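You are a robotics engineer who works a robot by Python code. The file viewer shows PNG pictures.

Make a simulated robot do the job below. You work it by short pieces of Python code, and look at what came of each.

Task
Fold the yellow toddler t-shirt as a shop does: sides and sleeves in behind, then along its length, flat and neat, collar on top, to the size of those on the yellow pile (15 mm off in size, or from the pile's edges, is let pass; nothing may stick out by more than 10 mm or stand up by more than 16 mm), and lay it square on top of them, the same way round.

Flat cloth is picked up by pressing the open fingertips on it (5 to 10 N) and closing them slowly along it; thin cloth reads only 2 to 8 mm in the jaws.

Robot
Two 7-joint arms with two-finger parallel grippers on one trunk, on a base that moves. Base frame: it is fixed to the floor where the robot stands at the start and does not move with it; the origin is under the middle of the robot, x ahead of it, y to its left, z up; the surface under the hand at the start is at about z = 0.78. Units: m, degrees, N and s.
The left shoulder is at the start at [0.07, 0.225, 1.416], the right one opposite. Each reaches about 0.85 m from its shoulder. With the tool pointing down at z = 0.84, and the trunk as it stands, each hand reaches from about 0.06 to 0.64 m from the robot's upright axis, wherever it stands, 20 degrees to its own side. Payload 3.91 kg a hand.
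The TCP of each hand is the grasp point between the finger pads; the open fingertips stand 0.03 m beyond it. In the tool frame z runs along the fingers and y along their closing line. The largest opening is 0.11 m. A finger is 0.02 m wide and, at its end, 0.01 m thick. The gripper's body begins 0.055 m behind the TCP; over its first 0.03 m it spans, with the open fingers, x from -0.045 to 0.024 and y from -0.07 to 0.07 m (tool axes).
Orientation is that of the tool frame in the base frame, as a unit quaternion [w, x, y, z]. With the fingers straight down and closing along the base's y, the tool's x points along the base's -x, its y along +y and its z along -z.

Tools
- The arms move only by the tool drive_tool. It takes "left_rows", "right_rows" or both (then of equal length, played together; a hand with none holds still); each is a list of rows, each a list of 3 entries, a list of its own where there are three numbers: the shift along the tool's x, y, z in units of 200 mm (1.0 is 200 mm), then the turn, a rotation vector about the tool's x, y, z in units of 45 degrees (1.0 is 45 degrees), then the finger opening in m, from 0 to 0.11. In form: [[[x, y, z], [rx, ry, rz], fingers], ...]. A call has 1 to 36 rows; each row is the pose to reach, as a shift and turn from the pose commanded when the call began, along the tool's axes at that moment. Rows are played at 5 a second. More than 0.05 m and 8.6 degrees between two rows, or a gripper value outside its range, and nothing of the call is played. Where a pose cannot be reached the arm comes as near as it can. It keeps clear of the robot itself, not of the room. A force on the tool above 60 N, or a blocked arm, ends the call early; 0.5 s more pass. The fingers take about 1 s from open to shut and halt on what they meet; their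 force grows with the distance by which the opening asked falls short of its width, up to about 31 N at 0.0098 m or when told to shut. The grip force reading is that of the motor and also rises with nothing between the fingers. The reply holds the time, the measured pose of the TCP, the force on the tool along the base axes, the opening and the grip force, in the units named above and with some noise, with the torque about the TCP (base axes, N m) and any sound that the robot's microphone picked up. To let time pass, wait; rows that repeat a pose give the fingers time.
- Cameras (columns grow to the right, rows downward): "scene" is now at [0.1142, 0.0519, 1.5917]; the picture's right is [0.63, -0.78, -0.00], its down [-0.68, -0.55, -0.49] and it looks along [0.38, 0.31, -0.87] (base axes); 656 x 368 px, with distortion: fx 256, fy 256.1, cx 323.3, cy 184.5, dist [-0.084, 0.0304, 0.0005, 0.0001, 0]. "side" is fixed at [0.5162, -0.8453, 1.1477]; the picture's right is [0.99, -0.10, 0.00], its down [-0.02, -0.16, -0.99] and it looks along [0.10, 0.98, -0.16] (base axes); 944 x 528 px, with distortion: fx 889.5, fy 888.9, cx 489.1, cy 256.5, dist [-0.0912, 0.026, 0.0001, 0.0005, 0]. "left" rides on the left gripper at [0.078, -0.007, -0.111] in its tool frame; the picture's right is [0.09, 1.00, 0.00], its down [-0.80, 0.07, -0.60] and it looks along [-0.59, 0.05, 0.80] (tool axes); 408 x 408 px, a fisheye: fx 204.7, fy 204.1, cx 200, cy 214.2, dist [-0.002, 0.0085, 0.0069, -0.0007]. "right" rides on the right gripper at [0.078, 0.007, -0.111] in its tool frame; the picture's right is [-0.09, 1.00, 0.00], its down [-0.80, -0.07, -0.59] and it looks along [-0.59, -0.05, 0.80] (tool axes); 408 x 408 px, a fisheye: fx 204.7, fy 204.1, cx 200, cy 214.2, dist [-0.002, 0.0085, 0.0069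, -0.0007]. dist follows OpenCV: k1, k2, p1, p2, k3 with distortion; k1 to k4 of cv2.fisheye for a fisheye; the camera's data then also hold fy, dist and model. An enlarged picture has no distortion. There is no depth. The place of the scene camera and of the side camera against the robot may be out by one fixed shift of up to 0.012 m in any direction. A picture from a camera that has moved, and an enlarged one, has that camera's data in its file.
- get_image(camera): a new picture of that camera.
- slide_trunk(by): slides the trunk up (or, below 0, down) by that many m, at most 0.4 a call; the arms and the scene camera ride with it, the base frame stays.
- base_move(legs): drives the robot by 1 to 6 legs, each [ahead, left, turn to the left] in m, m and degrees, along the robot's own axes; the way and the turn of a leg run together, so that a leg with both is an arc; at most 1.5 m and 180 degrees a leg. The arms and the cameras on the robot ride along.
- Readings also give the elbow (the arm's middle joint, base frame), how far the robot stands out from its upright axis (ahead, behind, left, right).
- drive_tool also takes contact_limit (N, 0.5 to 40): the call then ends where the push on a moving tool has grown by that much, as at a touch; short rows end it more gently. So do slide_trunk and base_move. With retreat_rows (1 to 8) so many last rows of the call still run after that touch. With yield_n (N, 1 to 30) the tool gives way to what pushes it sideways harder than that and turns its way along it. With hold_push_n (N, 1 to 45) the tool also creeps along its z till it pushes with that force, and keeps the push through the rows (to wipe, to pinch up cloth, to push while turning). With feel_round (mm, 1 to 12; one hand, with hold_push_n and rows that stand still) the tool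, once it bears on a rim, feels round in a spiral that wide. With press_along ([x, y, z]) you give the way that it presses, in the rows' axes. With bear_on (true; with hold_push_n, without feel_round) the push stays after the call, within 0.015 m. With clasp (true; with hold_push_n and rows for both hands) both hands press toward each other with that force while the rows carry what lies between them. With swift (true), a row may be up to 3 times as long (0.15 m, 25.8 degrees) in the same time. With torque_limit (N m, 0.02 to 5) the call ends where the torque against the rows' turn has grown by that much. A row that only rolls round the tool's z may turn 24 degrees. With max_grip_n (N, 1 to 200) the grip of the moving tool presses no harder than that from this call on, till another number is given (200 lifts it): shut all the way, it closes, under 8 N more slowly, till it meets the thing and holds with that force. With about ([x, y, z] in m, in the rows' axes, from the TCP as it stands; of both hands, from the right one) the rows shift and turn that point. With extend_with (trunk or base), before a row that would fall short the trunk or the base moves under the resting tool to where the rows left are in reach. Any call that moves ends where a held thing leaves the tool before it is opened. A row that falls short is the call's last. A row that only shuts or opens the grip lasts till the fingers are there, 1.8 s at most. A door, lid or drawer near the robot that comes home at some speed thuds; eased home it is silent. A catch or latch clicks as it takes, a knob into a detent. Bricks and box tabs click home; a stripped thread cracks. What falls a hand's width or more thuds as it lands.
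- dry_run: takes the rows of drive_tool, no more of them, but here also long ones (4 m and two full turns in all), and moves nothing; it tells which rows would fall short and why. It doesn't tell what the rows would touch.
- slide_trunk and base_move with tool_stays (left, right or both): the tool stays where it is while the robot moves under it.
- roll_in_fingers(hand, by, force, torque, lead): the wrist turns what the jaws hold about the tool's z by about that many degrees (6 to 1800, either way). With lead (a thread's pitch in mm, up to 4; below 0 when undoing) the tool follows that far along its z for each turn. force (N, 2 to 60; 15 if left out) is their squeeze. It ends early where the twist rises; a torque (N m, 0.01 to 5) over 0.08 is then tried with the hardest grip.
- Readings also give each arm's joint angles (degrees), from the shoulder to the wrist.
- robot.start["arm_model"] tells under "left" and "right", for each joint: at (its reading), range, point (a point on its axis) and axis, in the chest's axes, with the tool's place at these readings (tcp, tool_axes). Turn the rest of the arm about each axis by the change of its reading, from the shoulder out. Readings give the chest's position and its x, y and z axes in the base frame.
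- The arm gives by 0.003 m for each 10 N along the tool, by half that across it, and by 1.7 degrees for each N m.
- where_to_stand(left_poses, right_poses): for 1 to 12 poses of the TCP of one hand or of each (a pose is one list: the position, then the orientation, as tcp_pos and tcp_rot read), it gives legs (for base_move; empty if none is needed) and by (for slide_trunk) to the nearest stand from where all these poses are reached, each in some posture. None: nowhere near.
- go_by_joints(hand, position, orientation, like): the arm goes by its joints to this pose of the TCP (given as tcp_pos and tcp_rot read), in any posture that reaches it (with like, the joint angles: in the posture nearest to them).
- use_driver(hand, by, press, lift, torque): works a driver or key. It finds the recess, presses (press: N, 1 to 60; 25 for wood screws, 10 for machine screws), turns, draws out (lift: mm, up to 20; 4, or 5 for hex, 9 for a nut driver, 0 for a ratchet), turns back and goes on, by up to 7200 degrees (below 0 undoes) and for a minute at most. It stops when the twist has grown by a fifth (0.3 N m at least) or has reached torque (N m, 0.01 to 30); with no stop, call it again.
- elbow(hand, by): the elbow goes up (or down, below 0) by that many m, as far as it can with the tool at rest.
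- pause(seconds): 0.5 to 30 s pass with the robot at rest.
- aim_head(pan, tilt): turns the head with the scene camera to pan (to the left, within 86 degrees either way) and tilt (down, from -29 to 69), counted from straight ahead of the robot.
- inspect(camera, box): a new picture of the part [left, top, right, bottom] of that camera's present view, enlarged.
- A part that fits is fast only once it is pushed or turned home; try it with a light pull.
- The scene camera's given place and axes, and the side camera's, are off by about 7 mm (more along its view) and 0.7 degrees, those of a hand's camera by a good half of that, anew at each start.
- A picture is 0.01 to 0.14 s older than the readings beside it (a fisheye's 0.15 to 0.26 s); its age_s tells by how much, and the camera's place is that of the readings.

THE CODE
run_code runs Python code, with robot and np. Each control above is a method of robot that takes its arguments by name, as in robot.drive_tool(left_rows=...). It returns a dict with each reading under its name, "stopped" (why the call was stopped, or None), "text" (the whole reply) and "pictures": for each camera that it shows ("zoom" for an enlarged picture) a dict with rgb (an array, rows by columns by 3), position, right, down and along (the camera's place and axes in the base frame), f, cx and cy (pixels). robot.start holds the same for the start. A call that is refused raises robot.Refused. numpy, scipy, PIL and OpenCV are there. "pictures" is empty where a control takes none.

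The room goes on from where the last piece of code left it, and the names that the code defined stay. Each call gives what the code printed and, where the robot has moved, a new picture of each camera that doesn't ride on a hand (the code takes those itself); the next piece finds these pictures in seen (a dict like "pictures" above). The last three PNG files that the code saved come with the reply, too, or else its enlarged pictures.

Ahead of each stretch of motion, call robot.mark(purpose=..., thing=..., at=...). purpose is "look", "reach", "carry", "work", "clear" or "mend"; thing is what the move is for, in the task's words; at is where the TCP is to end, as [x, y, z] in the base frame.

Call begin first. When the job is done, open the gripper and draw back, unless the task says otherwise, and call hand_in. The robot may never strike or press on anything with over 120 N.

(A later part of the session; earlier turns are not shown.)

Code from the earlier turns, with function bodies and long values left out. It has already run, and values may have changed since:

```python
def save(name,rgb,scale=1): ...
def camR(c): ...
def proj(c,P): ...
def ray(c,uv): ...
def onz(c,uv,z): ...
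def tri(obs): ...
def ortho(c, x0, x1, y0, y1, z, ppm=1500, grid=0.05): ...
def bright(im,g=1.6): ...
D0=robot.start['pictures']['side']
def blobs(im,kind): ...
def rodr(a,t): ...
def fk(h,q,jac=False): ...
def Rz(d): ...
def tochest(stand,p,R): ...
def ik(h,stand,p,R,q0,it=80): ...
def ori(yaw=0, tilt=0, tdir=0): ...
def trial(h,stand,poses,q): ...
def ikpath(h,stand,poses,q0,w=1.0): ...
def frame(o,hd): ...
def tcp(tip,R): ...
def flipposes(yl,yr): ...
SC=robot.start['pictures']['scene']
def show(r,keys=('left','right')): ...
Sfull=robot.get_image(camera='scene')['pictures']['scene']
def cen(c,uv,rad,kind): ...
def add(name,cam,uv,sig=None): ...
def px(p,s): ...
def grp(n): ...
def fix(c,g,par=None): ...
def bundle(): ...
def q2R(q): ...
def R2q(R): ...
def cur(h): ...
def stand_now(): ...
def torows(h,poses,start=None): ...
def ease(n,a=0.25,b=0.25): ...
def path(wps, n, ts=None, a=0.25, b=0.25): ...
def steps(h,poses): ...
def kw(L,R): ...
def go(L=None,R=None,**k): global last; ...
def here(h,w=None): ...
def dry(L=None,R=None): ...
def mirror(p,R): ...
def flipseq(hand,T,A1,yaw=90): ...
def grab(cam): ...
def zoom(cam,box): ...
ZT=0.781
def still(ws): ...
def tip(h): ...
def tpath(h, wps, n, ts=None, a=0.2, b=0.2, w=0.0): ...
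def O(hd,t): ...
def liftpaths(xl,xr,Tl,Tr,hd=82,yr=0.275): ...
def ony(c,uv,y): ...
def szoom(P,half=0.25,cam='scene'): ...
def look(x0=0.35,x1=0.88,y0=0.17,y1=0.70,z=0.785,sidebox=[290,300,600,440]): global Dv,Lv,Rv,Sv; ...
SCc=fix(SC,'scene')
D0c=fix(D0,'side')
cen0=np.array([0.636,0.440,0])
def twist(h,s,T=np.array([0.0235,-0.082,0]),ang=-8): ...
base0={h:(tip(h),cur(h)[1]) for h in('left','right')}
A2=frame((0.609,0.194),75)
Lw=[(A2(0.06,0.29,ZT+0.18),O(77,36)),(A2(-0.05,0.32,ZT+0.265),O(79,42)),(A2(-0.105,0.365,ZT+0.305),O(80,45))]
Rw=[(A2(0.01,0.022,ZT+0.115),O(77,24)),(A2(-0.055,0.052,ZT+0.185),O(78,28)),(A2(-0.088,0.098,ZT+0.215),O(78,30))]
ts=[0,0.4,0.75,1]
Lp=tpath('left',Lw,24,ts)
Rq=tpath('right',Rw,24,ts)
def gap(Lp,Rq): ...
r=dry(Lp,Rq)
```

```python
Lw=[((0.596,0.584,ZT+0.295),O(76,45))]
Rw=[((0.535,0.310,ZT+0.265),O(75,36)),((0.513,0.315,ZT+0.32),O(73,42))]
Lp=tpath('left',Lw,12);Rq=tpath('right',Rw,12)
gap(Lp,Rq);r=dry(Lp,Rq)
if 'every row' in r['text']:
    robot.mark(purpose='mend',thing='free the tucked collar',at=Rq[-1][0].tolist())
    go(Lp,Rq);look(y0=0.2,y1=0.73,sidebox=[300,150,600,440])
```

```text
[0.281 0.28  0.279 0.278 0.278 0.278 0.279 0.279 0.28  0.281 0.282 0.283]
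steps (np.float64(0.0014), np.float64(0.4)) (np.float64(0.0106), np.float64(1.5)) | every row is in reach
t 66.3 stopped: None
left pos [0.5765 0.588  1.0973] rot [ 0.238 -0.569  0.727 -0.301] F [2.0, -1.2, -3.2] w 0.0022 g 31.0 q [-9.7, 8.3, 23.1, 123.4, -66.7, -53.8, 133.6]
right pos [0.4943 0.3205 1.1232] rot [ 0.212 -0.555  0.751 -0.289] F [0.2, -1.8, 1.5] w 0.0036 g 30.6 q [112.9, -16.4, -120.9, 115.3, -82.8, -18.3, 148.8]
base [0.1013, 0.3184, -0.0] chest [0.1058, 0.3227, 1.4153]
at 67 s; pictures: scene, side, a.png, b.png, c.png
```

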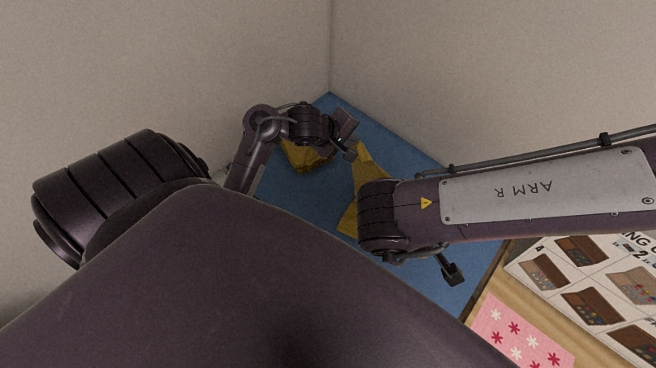

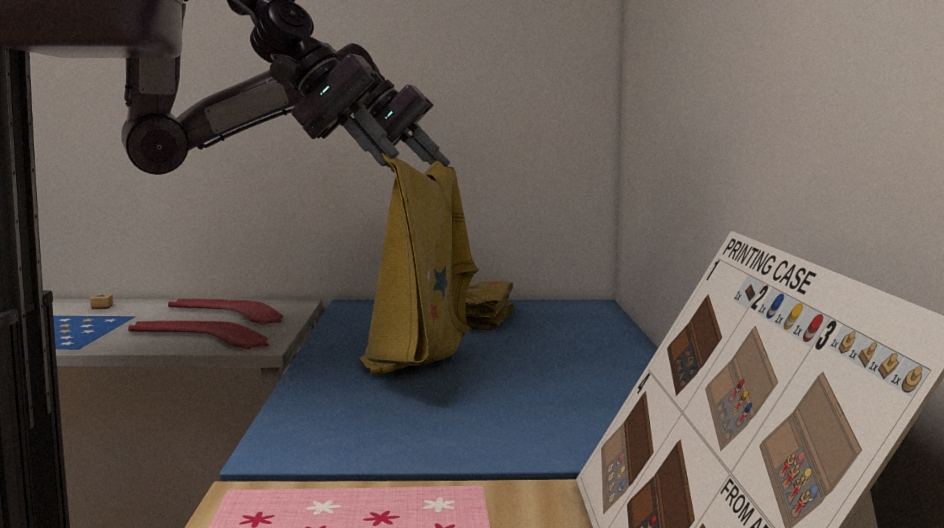

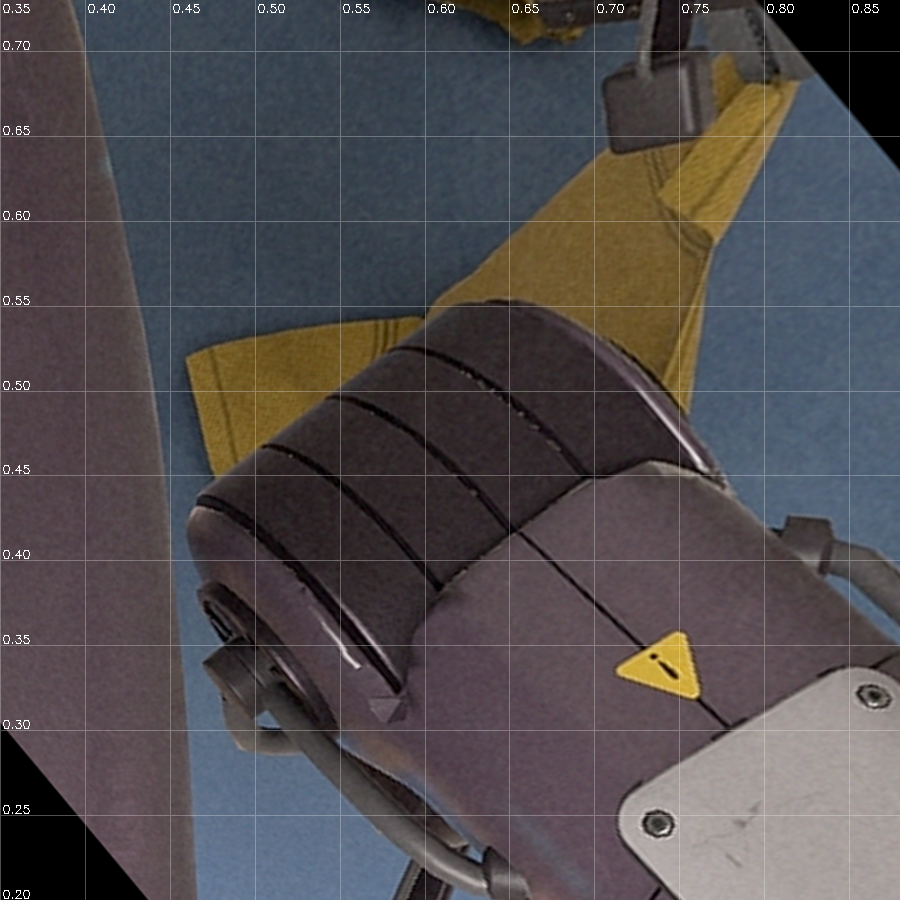

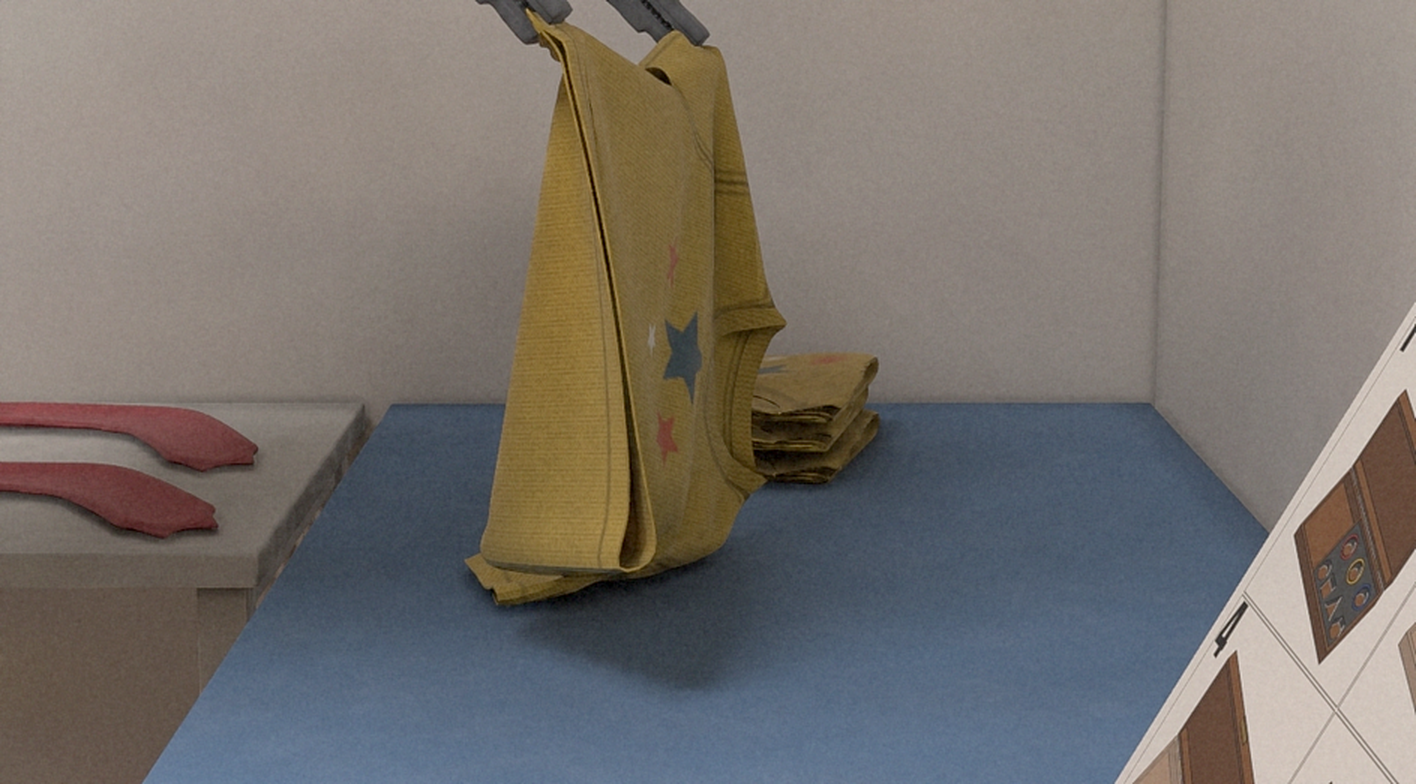

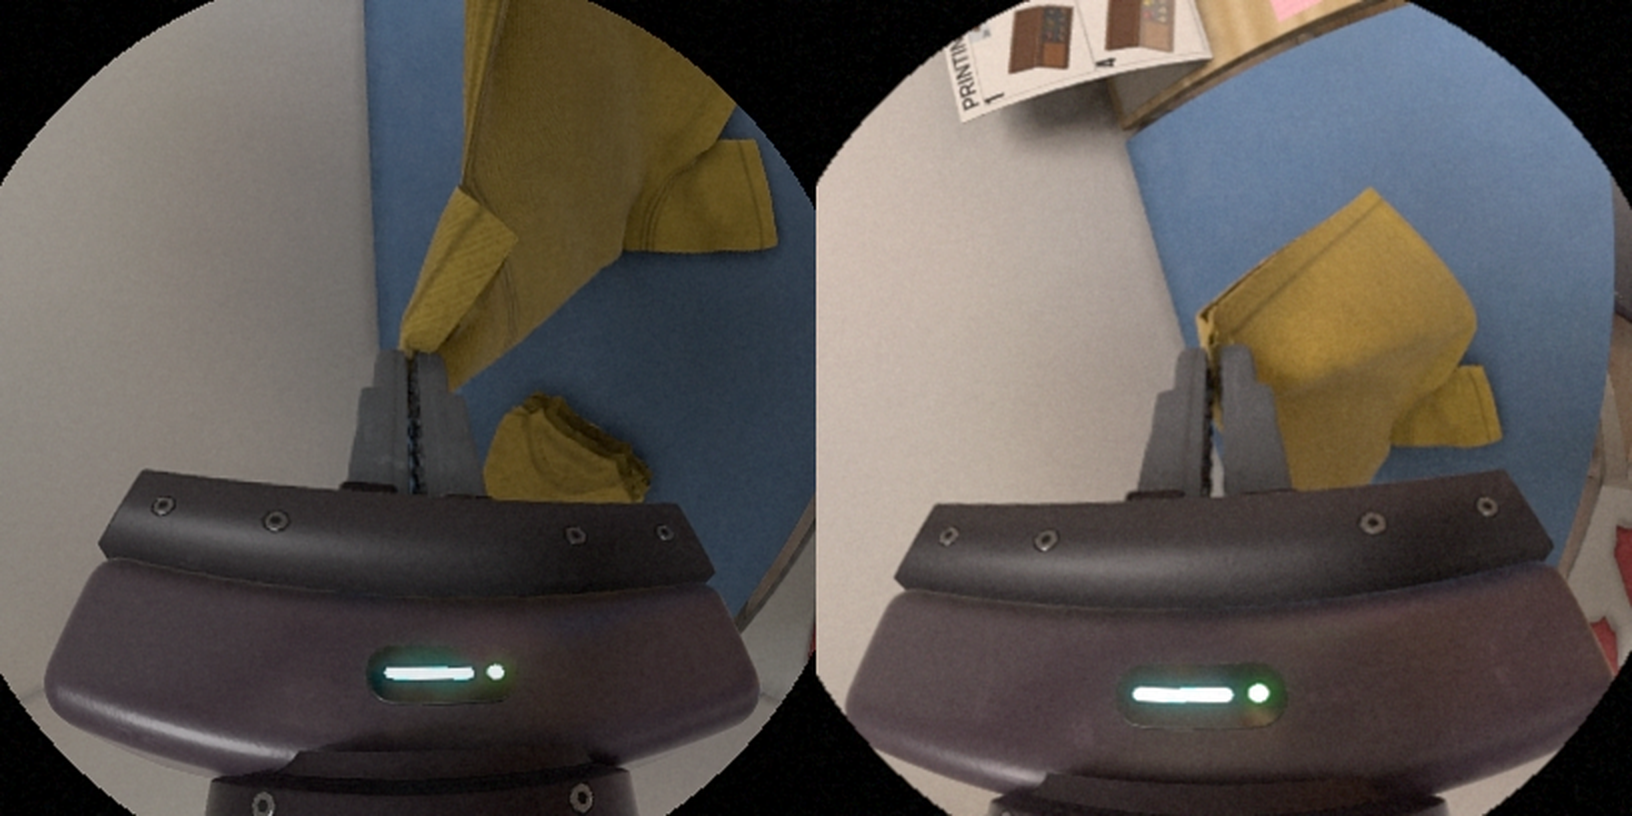

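```python
for nm,a,b in [('hem corner',(1370-816,188),(622,571)),('ridge',(1476-816,318),(482,552)),('sleeve tip',(1502-816,441),(466,561)),('cuff low',(1483-816,366),(495,603))]:
    P,res=tri([(Rv,px(a,2)),(Dv,px(b,1.5))]);print(nm,P.round(3),np.round(res,4))
for y in (0.52,0.56,0.60): print(y,'near neck',ony(Dv,px((768,479),1.5),y).round(3),'far neck',ony(Dv,px((786,323),1.5),y).round(3))
print(tip('left'),tip('right'))
for nm,b in [('blue',(683,350)),('white',(652,338)),('red low',(667,437))]: print(nm,ony(Dv,px(b,1.5),0.48).round(3))
Z=fix(zoom('side',[350,240,500,400]),'side');save('a.png',bright(Z['rgb'],1.6),1.5)
```

```text
hem corner [0.542 0.25  0.852] [0.0015 0.0015]
ridge [0.474 0.375 0.83 ] [0.0003 0.0003]
sleeve tip [0.459 0.523 0.786] [0.0007 0.0007]
cuff low [0.479 0.437 0.785] [0.0003 0.0003]
0.52 near neck [0.634 0.52  0.832] far neck [0.644 0.52  0.923]
0.56 near neck [0.637 0.56  0.822] far neck [0.648 0.56  0.917]
0.6 near neck [0.641 0.6   0.813] far neck [0.652 0.6   0.91 ]
[0.59716731 0.58299337 1.07613881] [0.51346701 0.31454019 1.10090412]
blue [0.583 0.48  0.916]
white [0.566 0.48  0.923]
red low [0.574 0.48  0.866]
at 67 s; pictures: a.png
```

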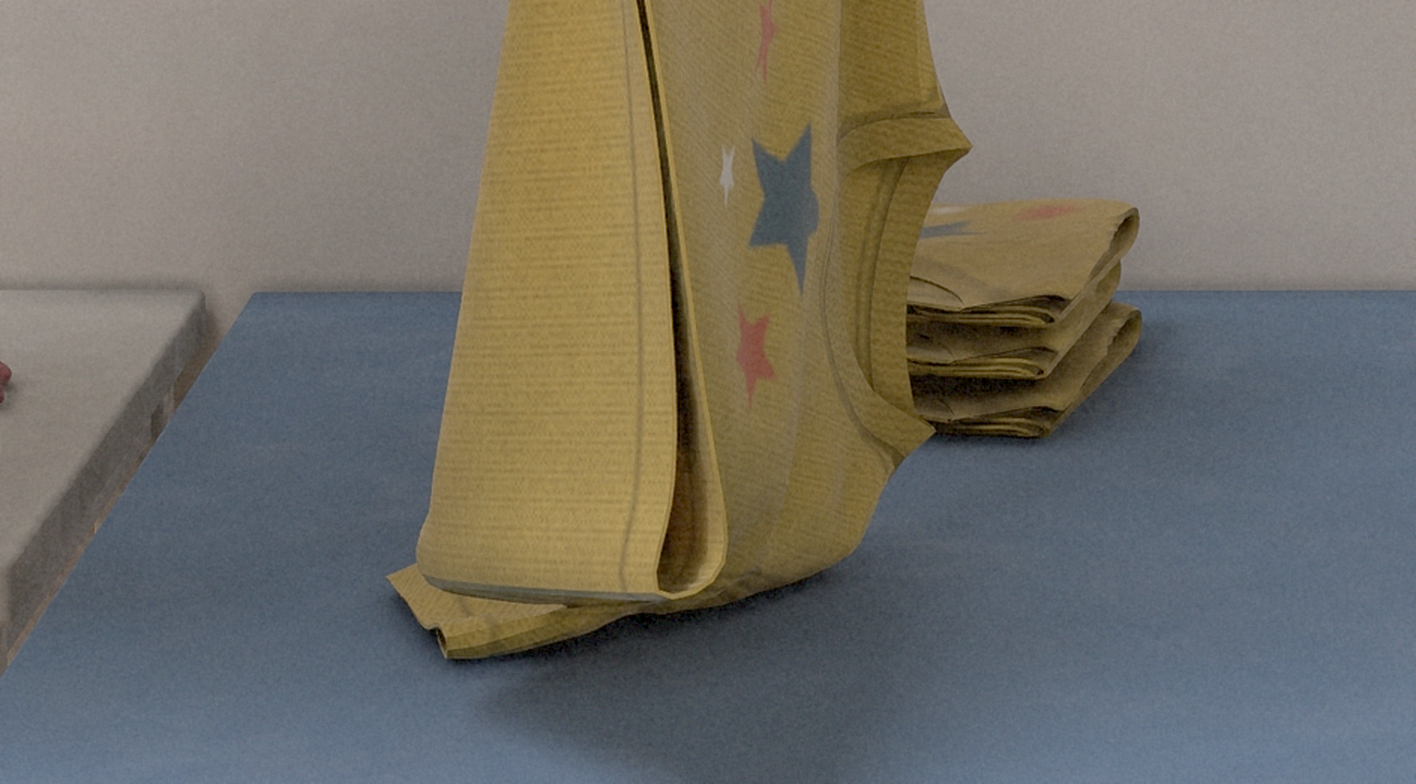

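```python
Lw=[((0.668,0.556,ZT+0.228),O(73,41)),((0.712,0.540,ZT+0.19),O(73,39))]
Rw=[((0.548,0.300,ZT+0.25),O(73,35)),((0.598,0.282,ZT+0.203),O(73,32))]
Lp=tpath('left',Lw,14,[0,0.6,1]);Rq=tpath('right',Rw,14,[0,0.6,1])
gap(Lp,Rq);r=dry(Lp,Rq)
if 'every row' in r['text']:
    robot.mark(purpose='work',thing='lay the t-shirt face down',at=Lp[-1][0].tolist())
    go(Lp,Rq);look(x0=0.40,x1=0.93,y0=0.15,y1=0.68,sidebox=[340,200,620,440])
```

```text
[0.282 0.282 0.282 0.282 0.283 0.283 0.283 0.284 0.284 0.284 0.283 0.283
 0.282 0.282]
steps (np.float64(0.0144), np.float64(0.7)) (np.float64(0.0157), np.float64(1.0)) | every row is in reach
t 69.8 stopped: None
left pos [0.6943 0.5442 0.9941] rot [ 0.199 -0.561  0.757 -0.268] F [0.4, 1.9, -1.0] w 0.0022 g 31.1 q [7.2, 12.0, 1.4, 89.8, -36.2, -51.9, 111.8]
right pos [0.583  0.2865 1.0094] rot [ 0.164 -0.572  0.772 -0.221] F [-1.1, -1.8, -0.5] w 0.0036 g 30.9 q [94.1, 0.3, -129.3, 95.3, -62.9, -29.2, 113.9]
base [0.1013, 0.3184, -0.0] chest [0.1076, 0.3218, 1.4173]
at 70 s; pictures: scene, side, a.png, b.png, c.png
```

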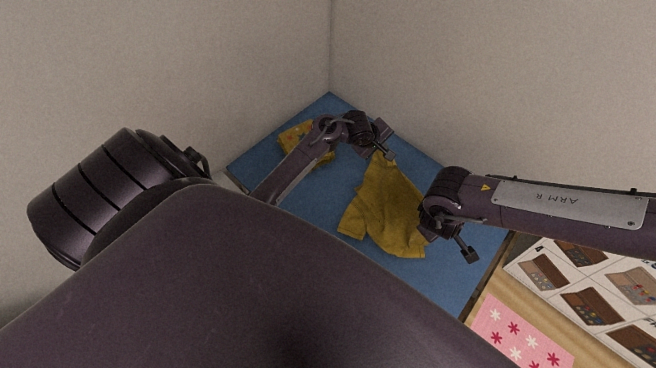

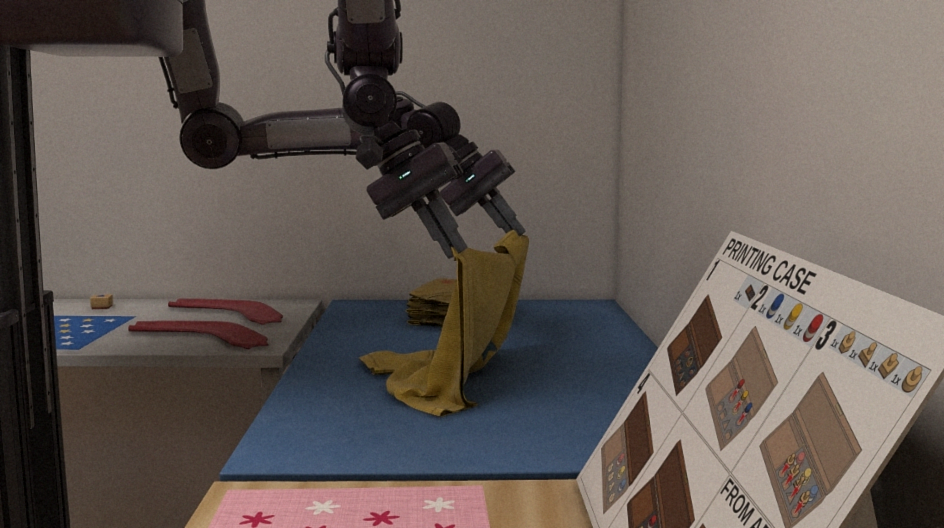

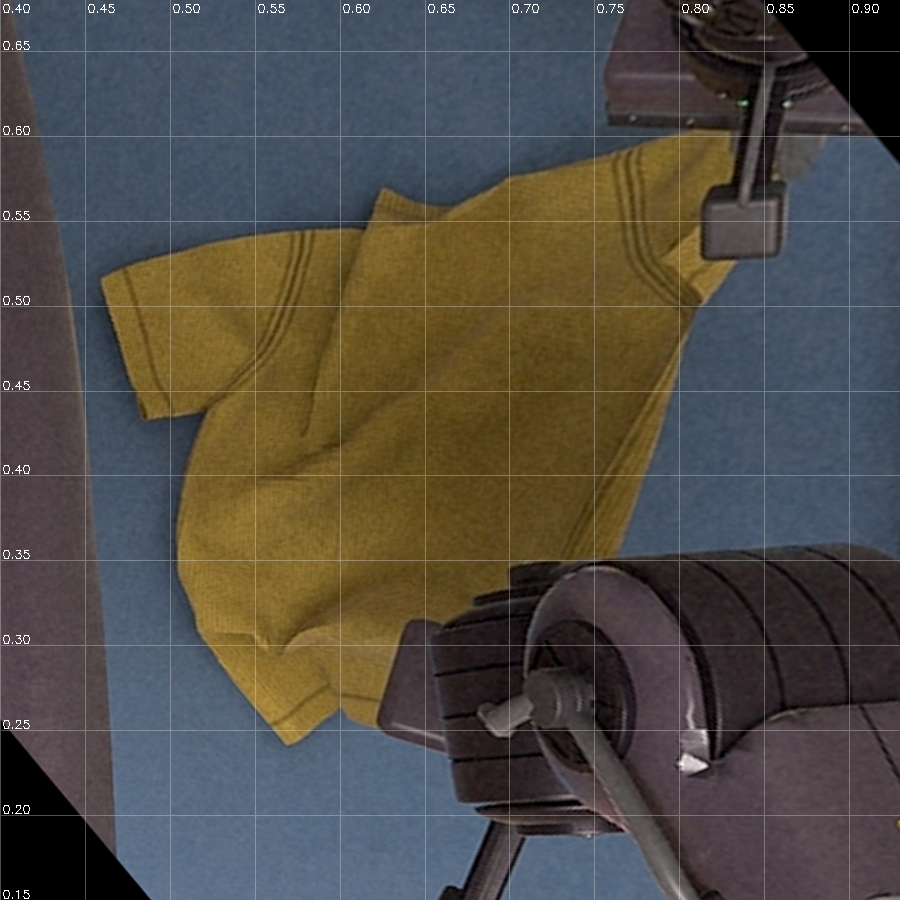

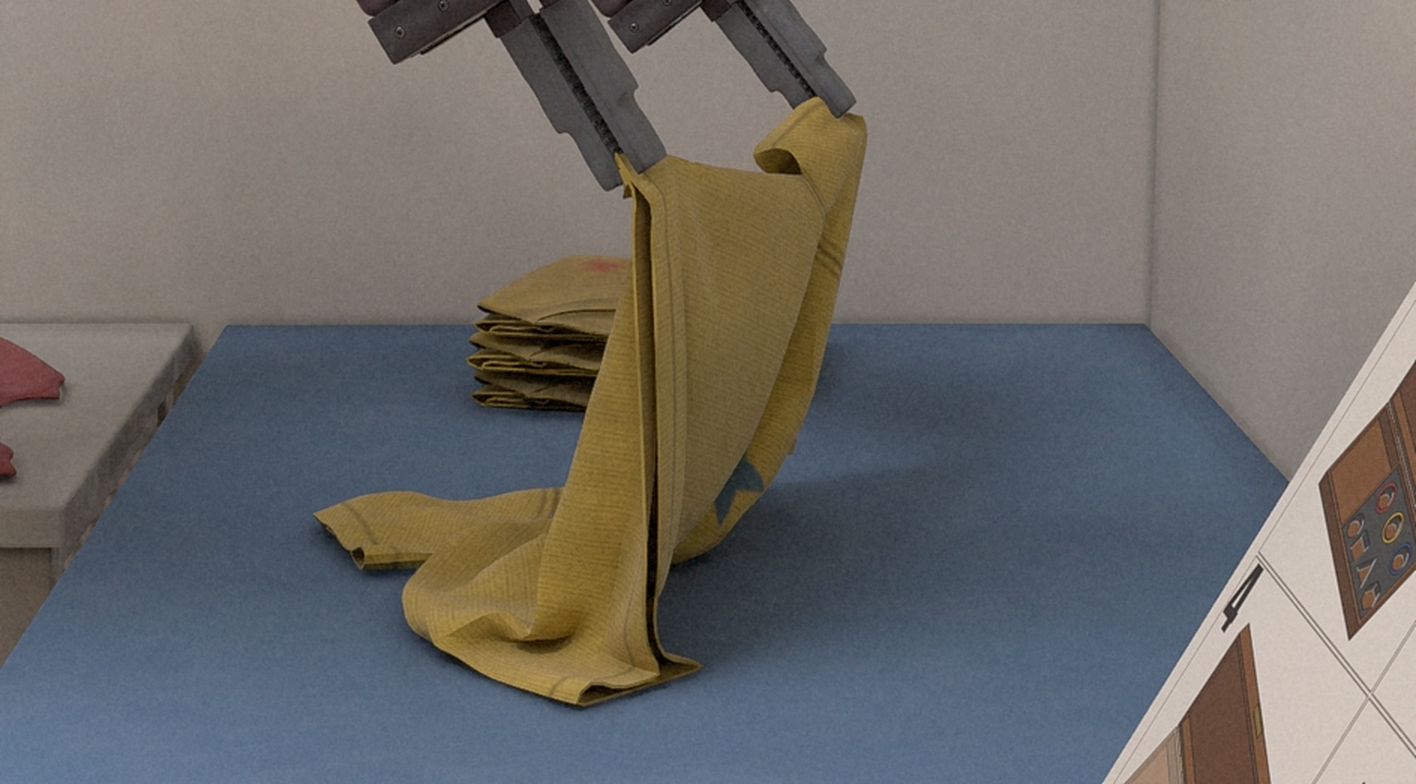

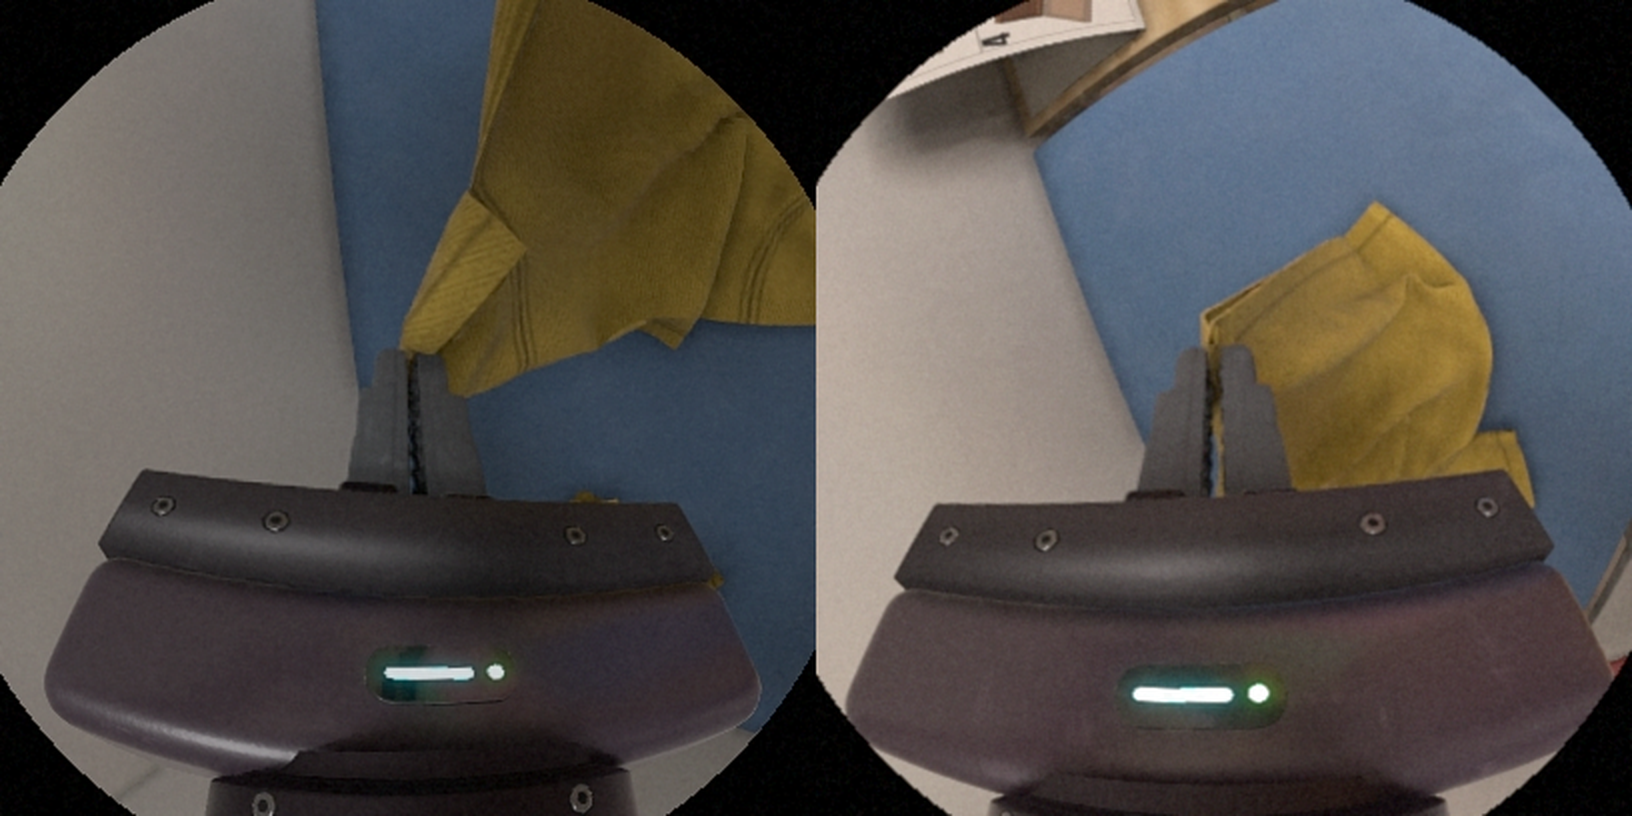

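```python
Lw=[((0.787,0.500,ZT+0.135),O(77,39)),((0.852,0.464,ZT+0.085),O(82,40))]
Rw=[((0.712,0.233,ZT+0.12),O(77,32)),((0.815,0.188,ZT+0.04),O(82,35))]
Lp=tpath('left',Lw,22,[0,0.52,1]);Rq=tpath('right',Rw,22,[0,0.52,1])
gap(Lp,Rq);r=dry(Lp,Rq)
```

```text
[0.281 0.281 0.28  0.28  0.279 0.279 0.278 0.278 0.278 0.278 0.278 0.278
 0.278 0.278 0.278 0.279 0.279 0.28  0.281 0.281 0.282 0.282]
steps (np.float64(0.0103), np.float64(0.6)) (np.float64(0.0153), np.float64(0.6)) | right hand would fall short: row 20, 21, 22 (row 20: the arm is stretched; short by 0.008 m and 0.0 degrees; the last pose is in reach with the trunk moved by -0.1 m; with extend_with the robot looks for a place from which the rows are in reach)
at 71 s; pictures: scene, side
```

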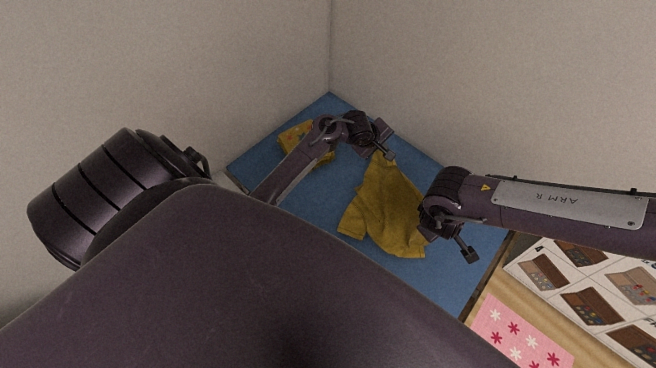

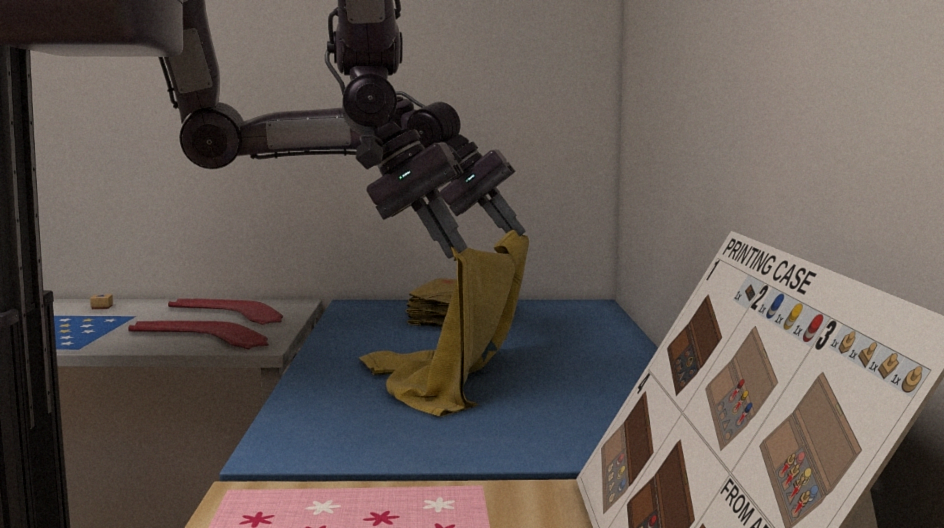

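```python
robot.mark(purpose='work',thing='lay the t-shirt face down',at=Lp[-1][0].tolist())
last=robot.slide_trunk(by=-0.12,tool_stays='both');show(last)
Lp=tpath('left',Lw,22,[0,0.52,1]);Rq=tpath('right',Rw,22,[0,0.52,1])
r=dry(Lp,Rq)
if 'every row' in r['text']:
    go(Lp,Rq);look(x0=0.42,x1=0.95,y0=0.12,y1=0.65,sidebox=[370,290,680,450])
```

```text
t 73.0 stopped: None
left pos [0.6941 0.5445 0.9939] rot [ 0.197 -0.559  0.759 -0.269] F [-0.2, 1.2, -0.8] w 0.0022 g 30.7 q [17.9, -0.3, 17.7, 99.3, -68.1, -72.7, 126.1]
right pos [0.5825 0.2866 1.0103] rot [ 0.164 -0.57   0.774 -0.222] F [-0.3, -1.5, 1.2] w 0.0036 g 31.2 q [108.6, 6.0, -118.6, 106.9, -73.9, -18.5, 117.4]
base [0.1013, 0.3184, -0.0] chest [0.1069, 0.3215, 1.2966]
steps (np.float64(0.0104), np.float64(0.6)) (np.float64(0.0153), np.float64(0.6)) | every row is in reach
t 78.5 stopped: None
left pos [0.8337 0.4676 0.889 ] rot [ 0.225 -0.617  0.709 -0.258] F [2.2, -0.8, -1.7] w 0.0022 g 31.5 q [35.6, 6.5, -19.6, 57.0, -14.1, -48.0, 114.7]
right pos [0.7984 0.1905 0.8442] rot [ 0.196 -0.626  0.72  -0.227] F [-0.8, -1.2, 0.2] w 0.0036 g 30.9 q [79.4, 9.9, -124.7, 51.4, -35.1, -16.8, 56.3]
base [0.1013, 0.3184, -0.0] chest [0.1085, 0.3207, 1.2964]
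at 79 s; pictures: scene, side, a.png, b.png, c.png
```

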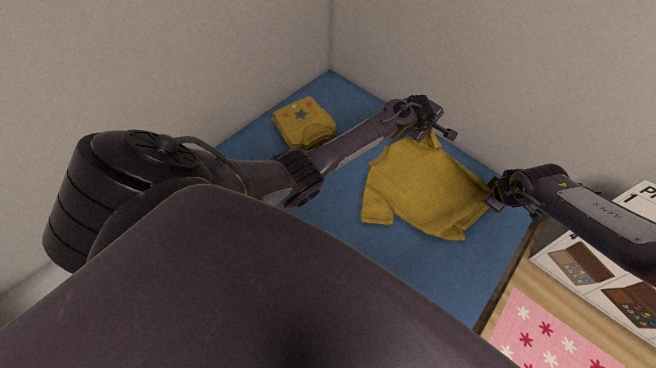

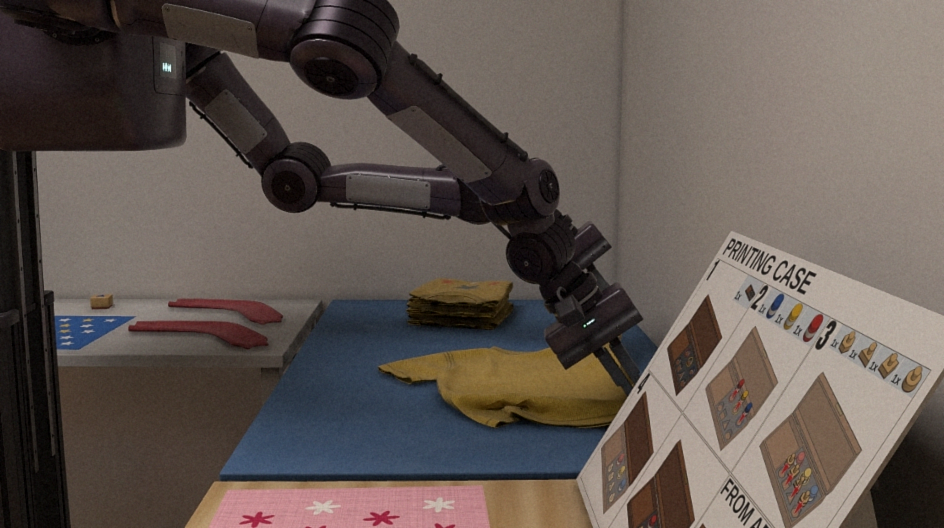

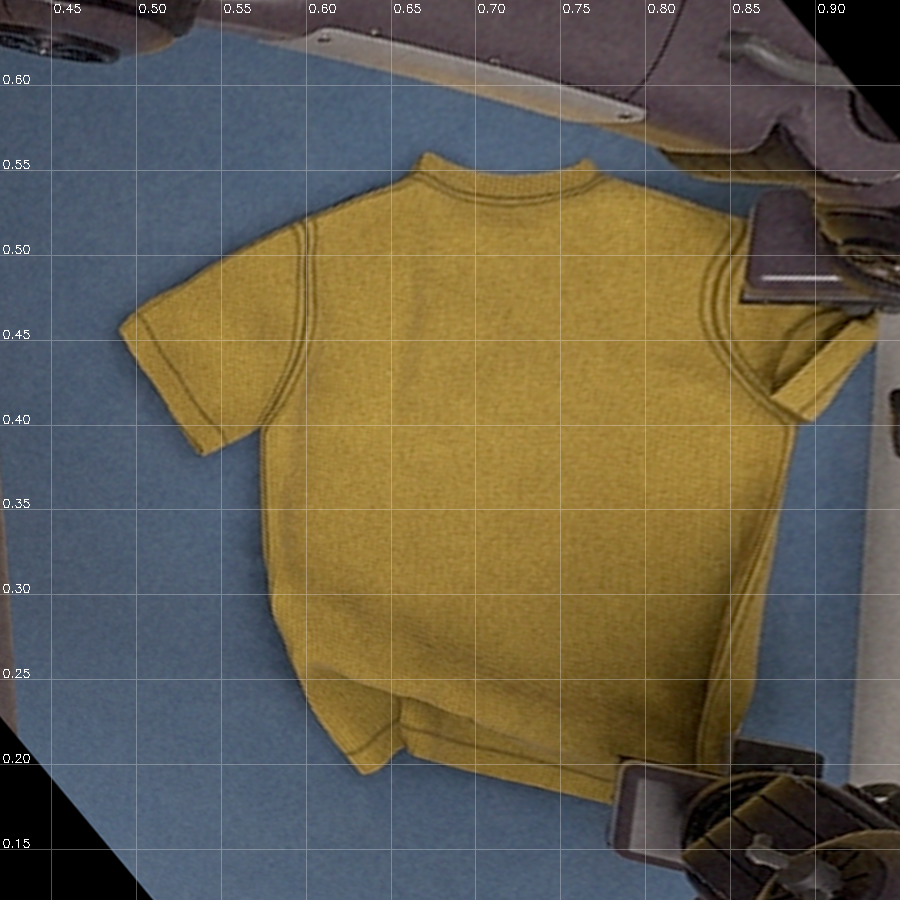

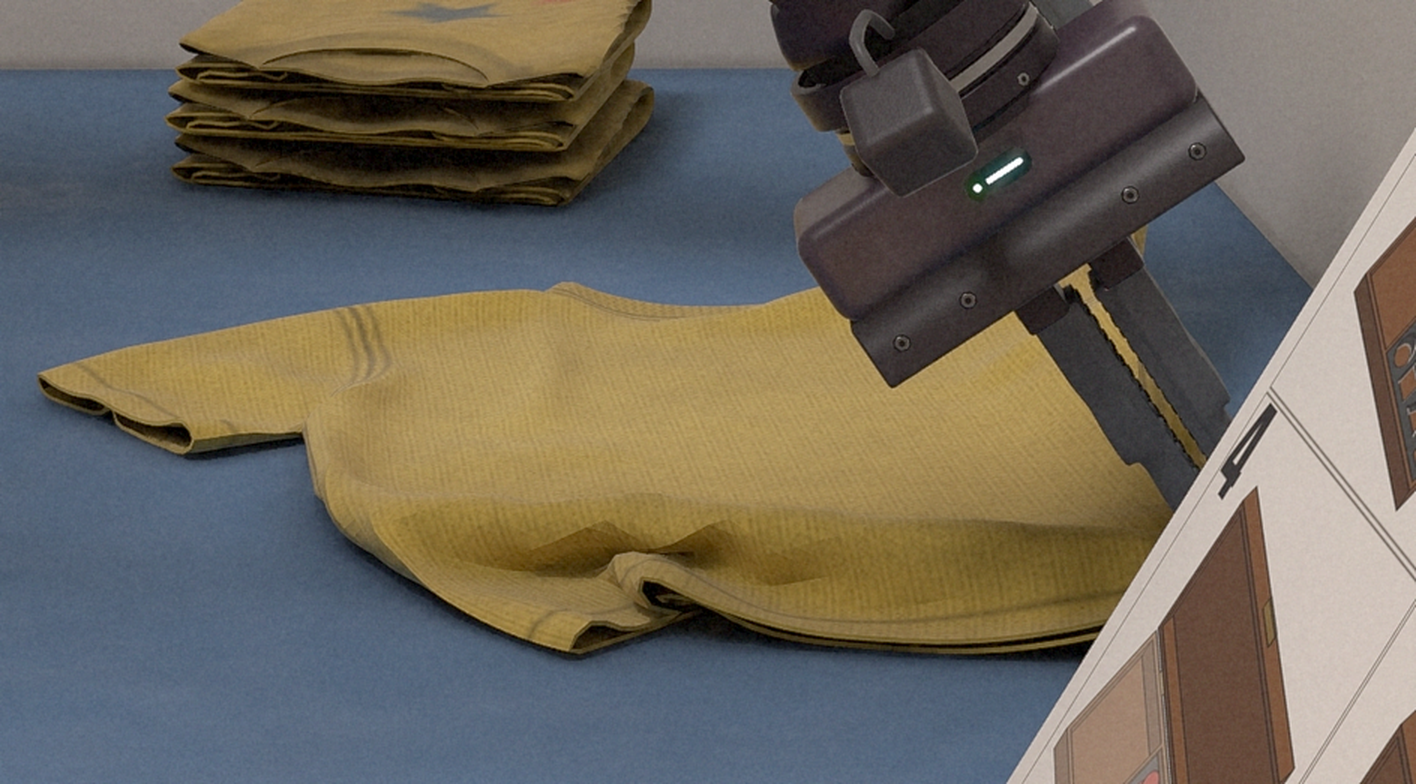

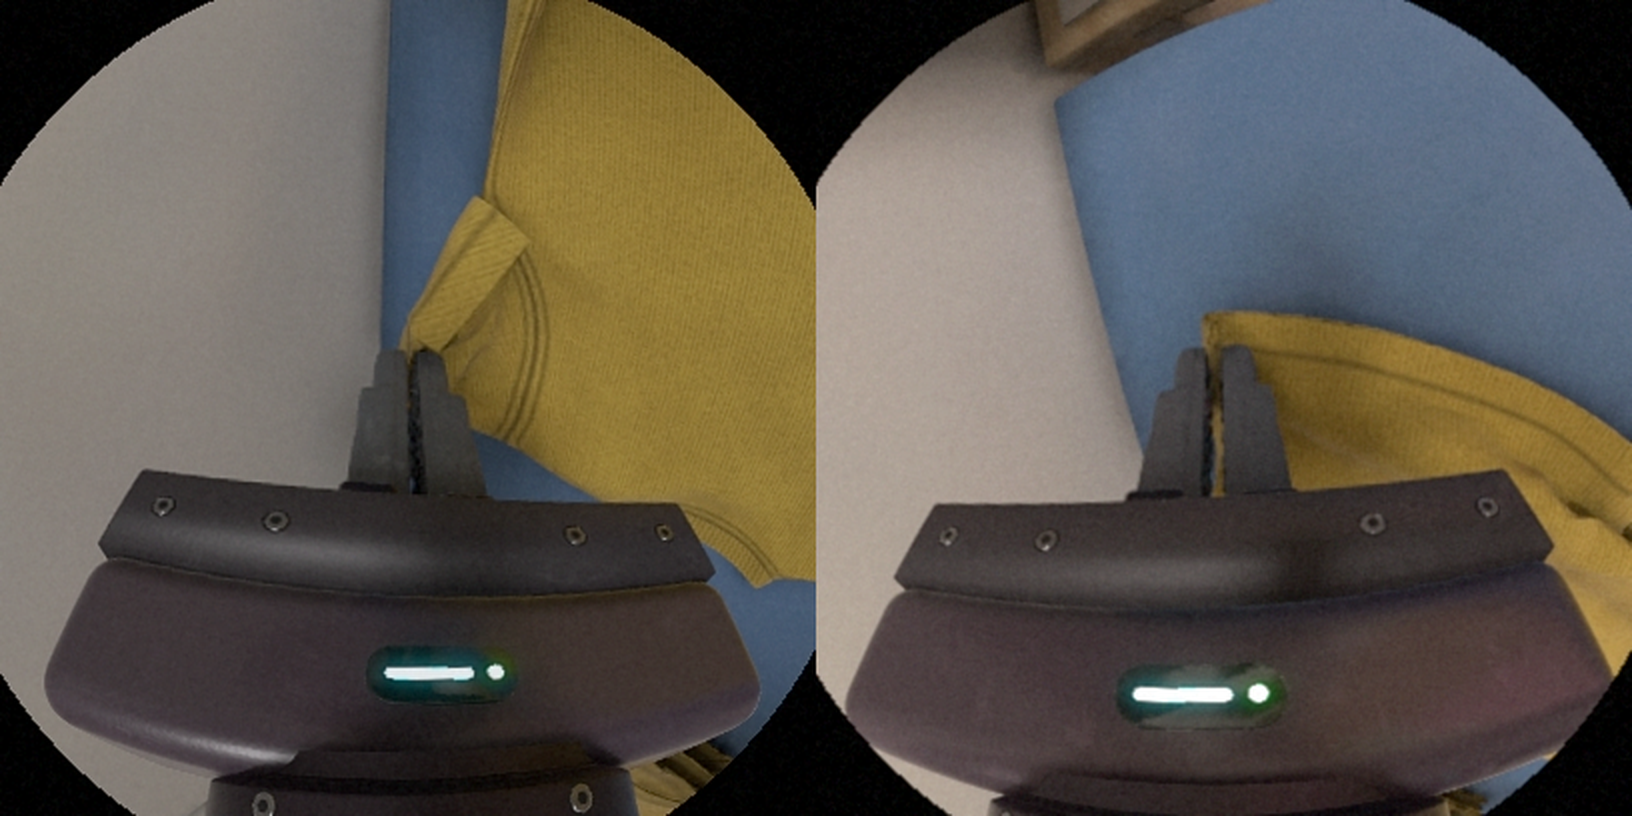

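```python
A3=frame((0.714,0.167),89)
Lw=[(A3(0.085,0.291,ZT+0.097),O(85,30)),(A3(0.03,0.291,ZT+0.075),O(88,18)),(A3(-0.010,0.291,ZT+0.032),O(89,6))]
Rw=[(A3(0.088,0.018,ZT+0.037),O(85,27)),(A3(0.074,0.018,ZT+0.029),O(88,17)),(A3(0.063,0.018,ZT+0.018),O(89,8))]
ts=[0,0.3,0.63,1]
Lp=tpath('left',Lw,20,ts);Rq=tpath('right',Rw,20,ts)
gap(Lp,Rq);r=dry(Lp,Rq)
if 'every row' in r['text']:
    robot.mark(purpose='work',thing='fold the far side and sleeve in',at=Lp[-1][0].tolist())
    go(Lp,Rq);look(x0=0.42,x1=0.95,y0=0.12,y1=0.65,sidebox=[400,310,660,450])
```

```text
[0.283 0.282 0.282 0.281 0.28  0.28  0.28  0.28  0.28  0.28  0.28  0.28
 0.281 0.281 0.281 0.282 0.282 0.283 0.283 0.283]
steps (np.float64(0.0101), np.float64(2.2)) (np.float64(0.0023), np.float64(1.8)) | every row is in reach
t 83.5 stopped: None
left pos [0.7059 0.4577 0.8428] rot [ 0.034 -0.701  0.711 -0.038] F [-1.2, -0.2, 1.1] w 0.0022 g 30.9 q [28.7, -1.9, -7.8, 63.6, -22.0, -85.8, 119.0]
right pos [0.776  0.1843 0.8277] rot [ 0.049 -0.699  0.711 -0.05 ] F [-0.1, -0.3, 0.1] w 0.0036 g 30.5 q [73.5, -7.3, -145.5, 15.0, -43.6, 35.7, 52.0]
base [0.1013, 0.3184, -0.0] chest [0.1083, 0.3209, 1.2951]
at 84 s; pictures: scene, side, a.png, b.png, c.png
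```

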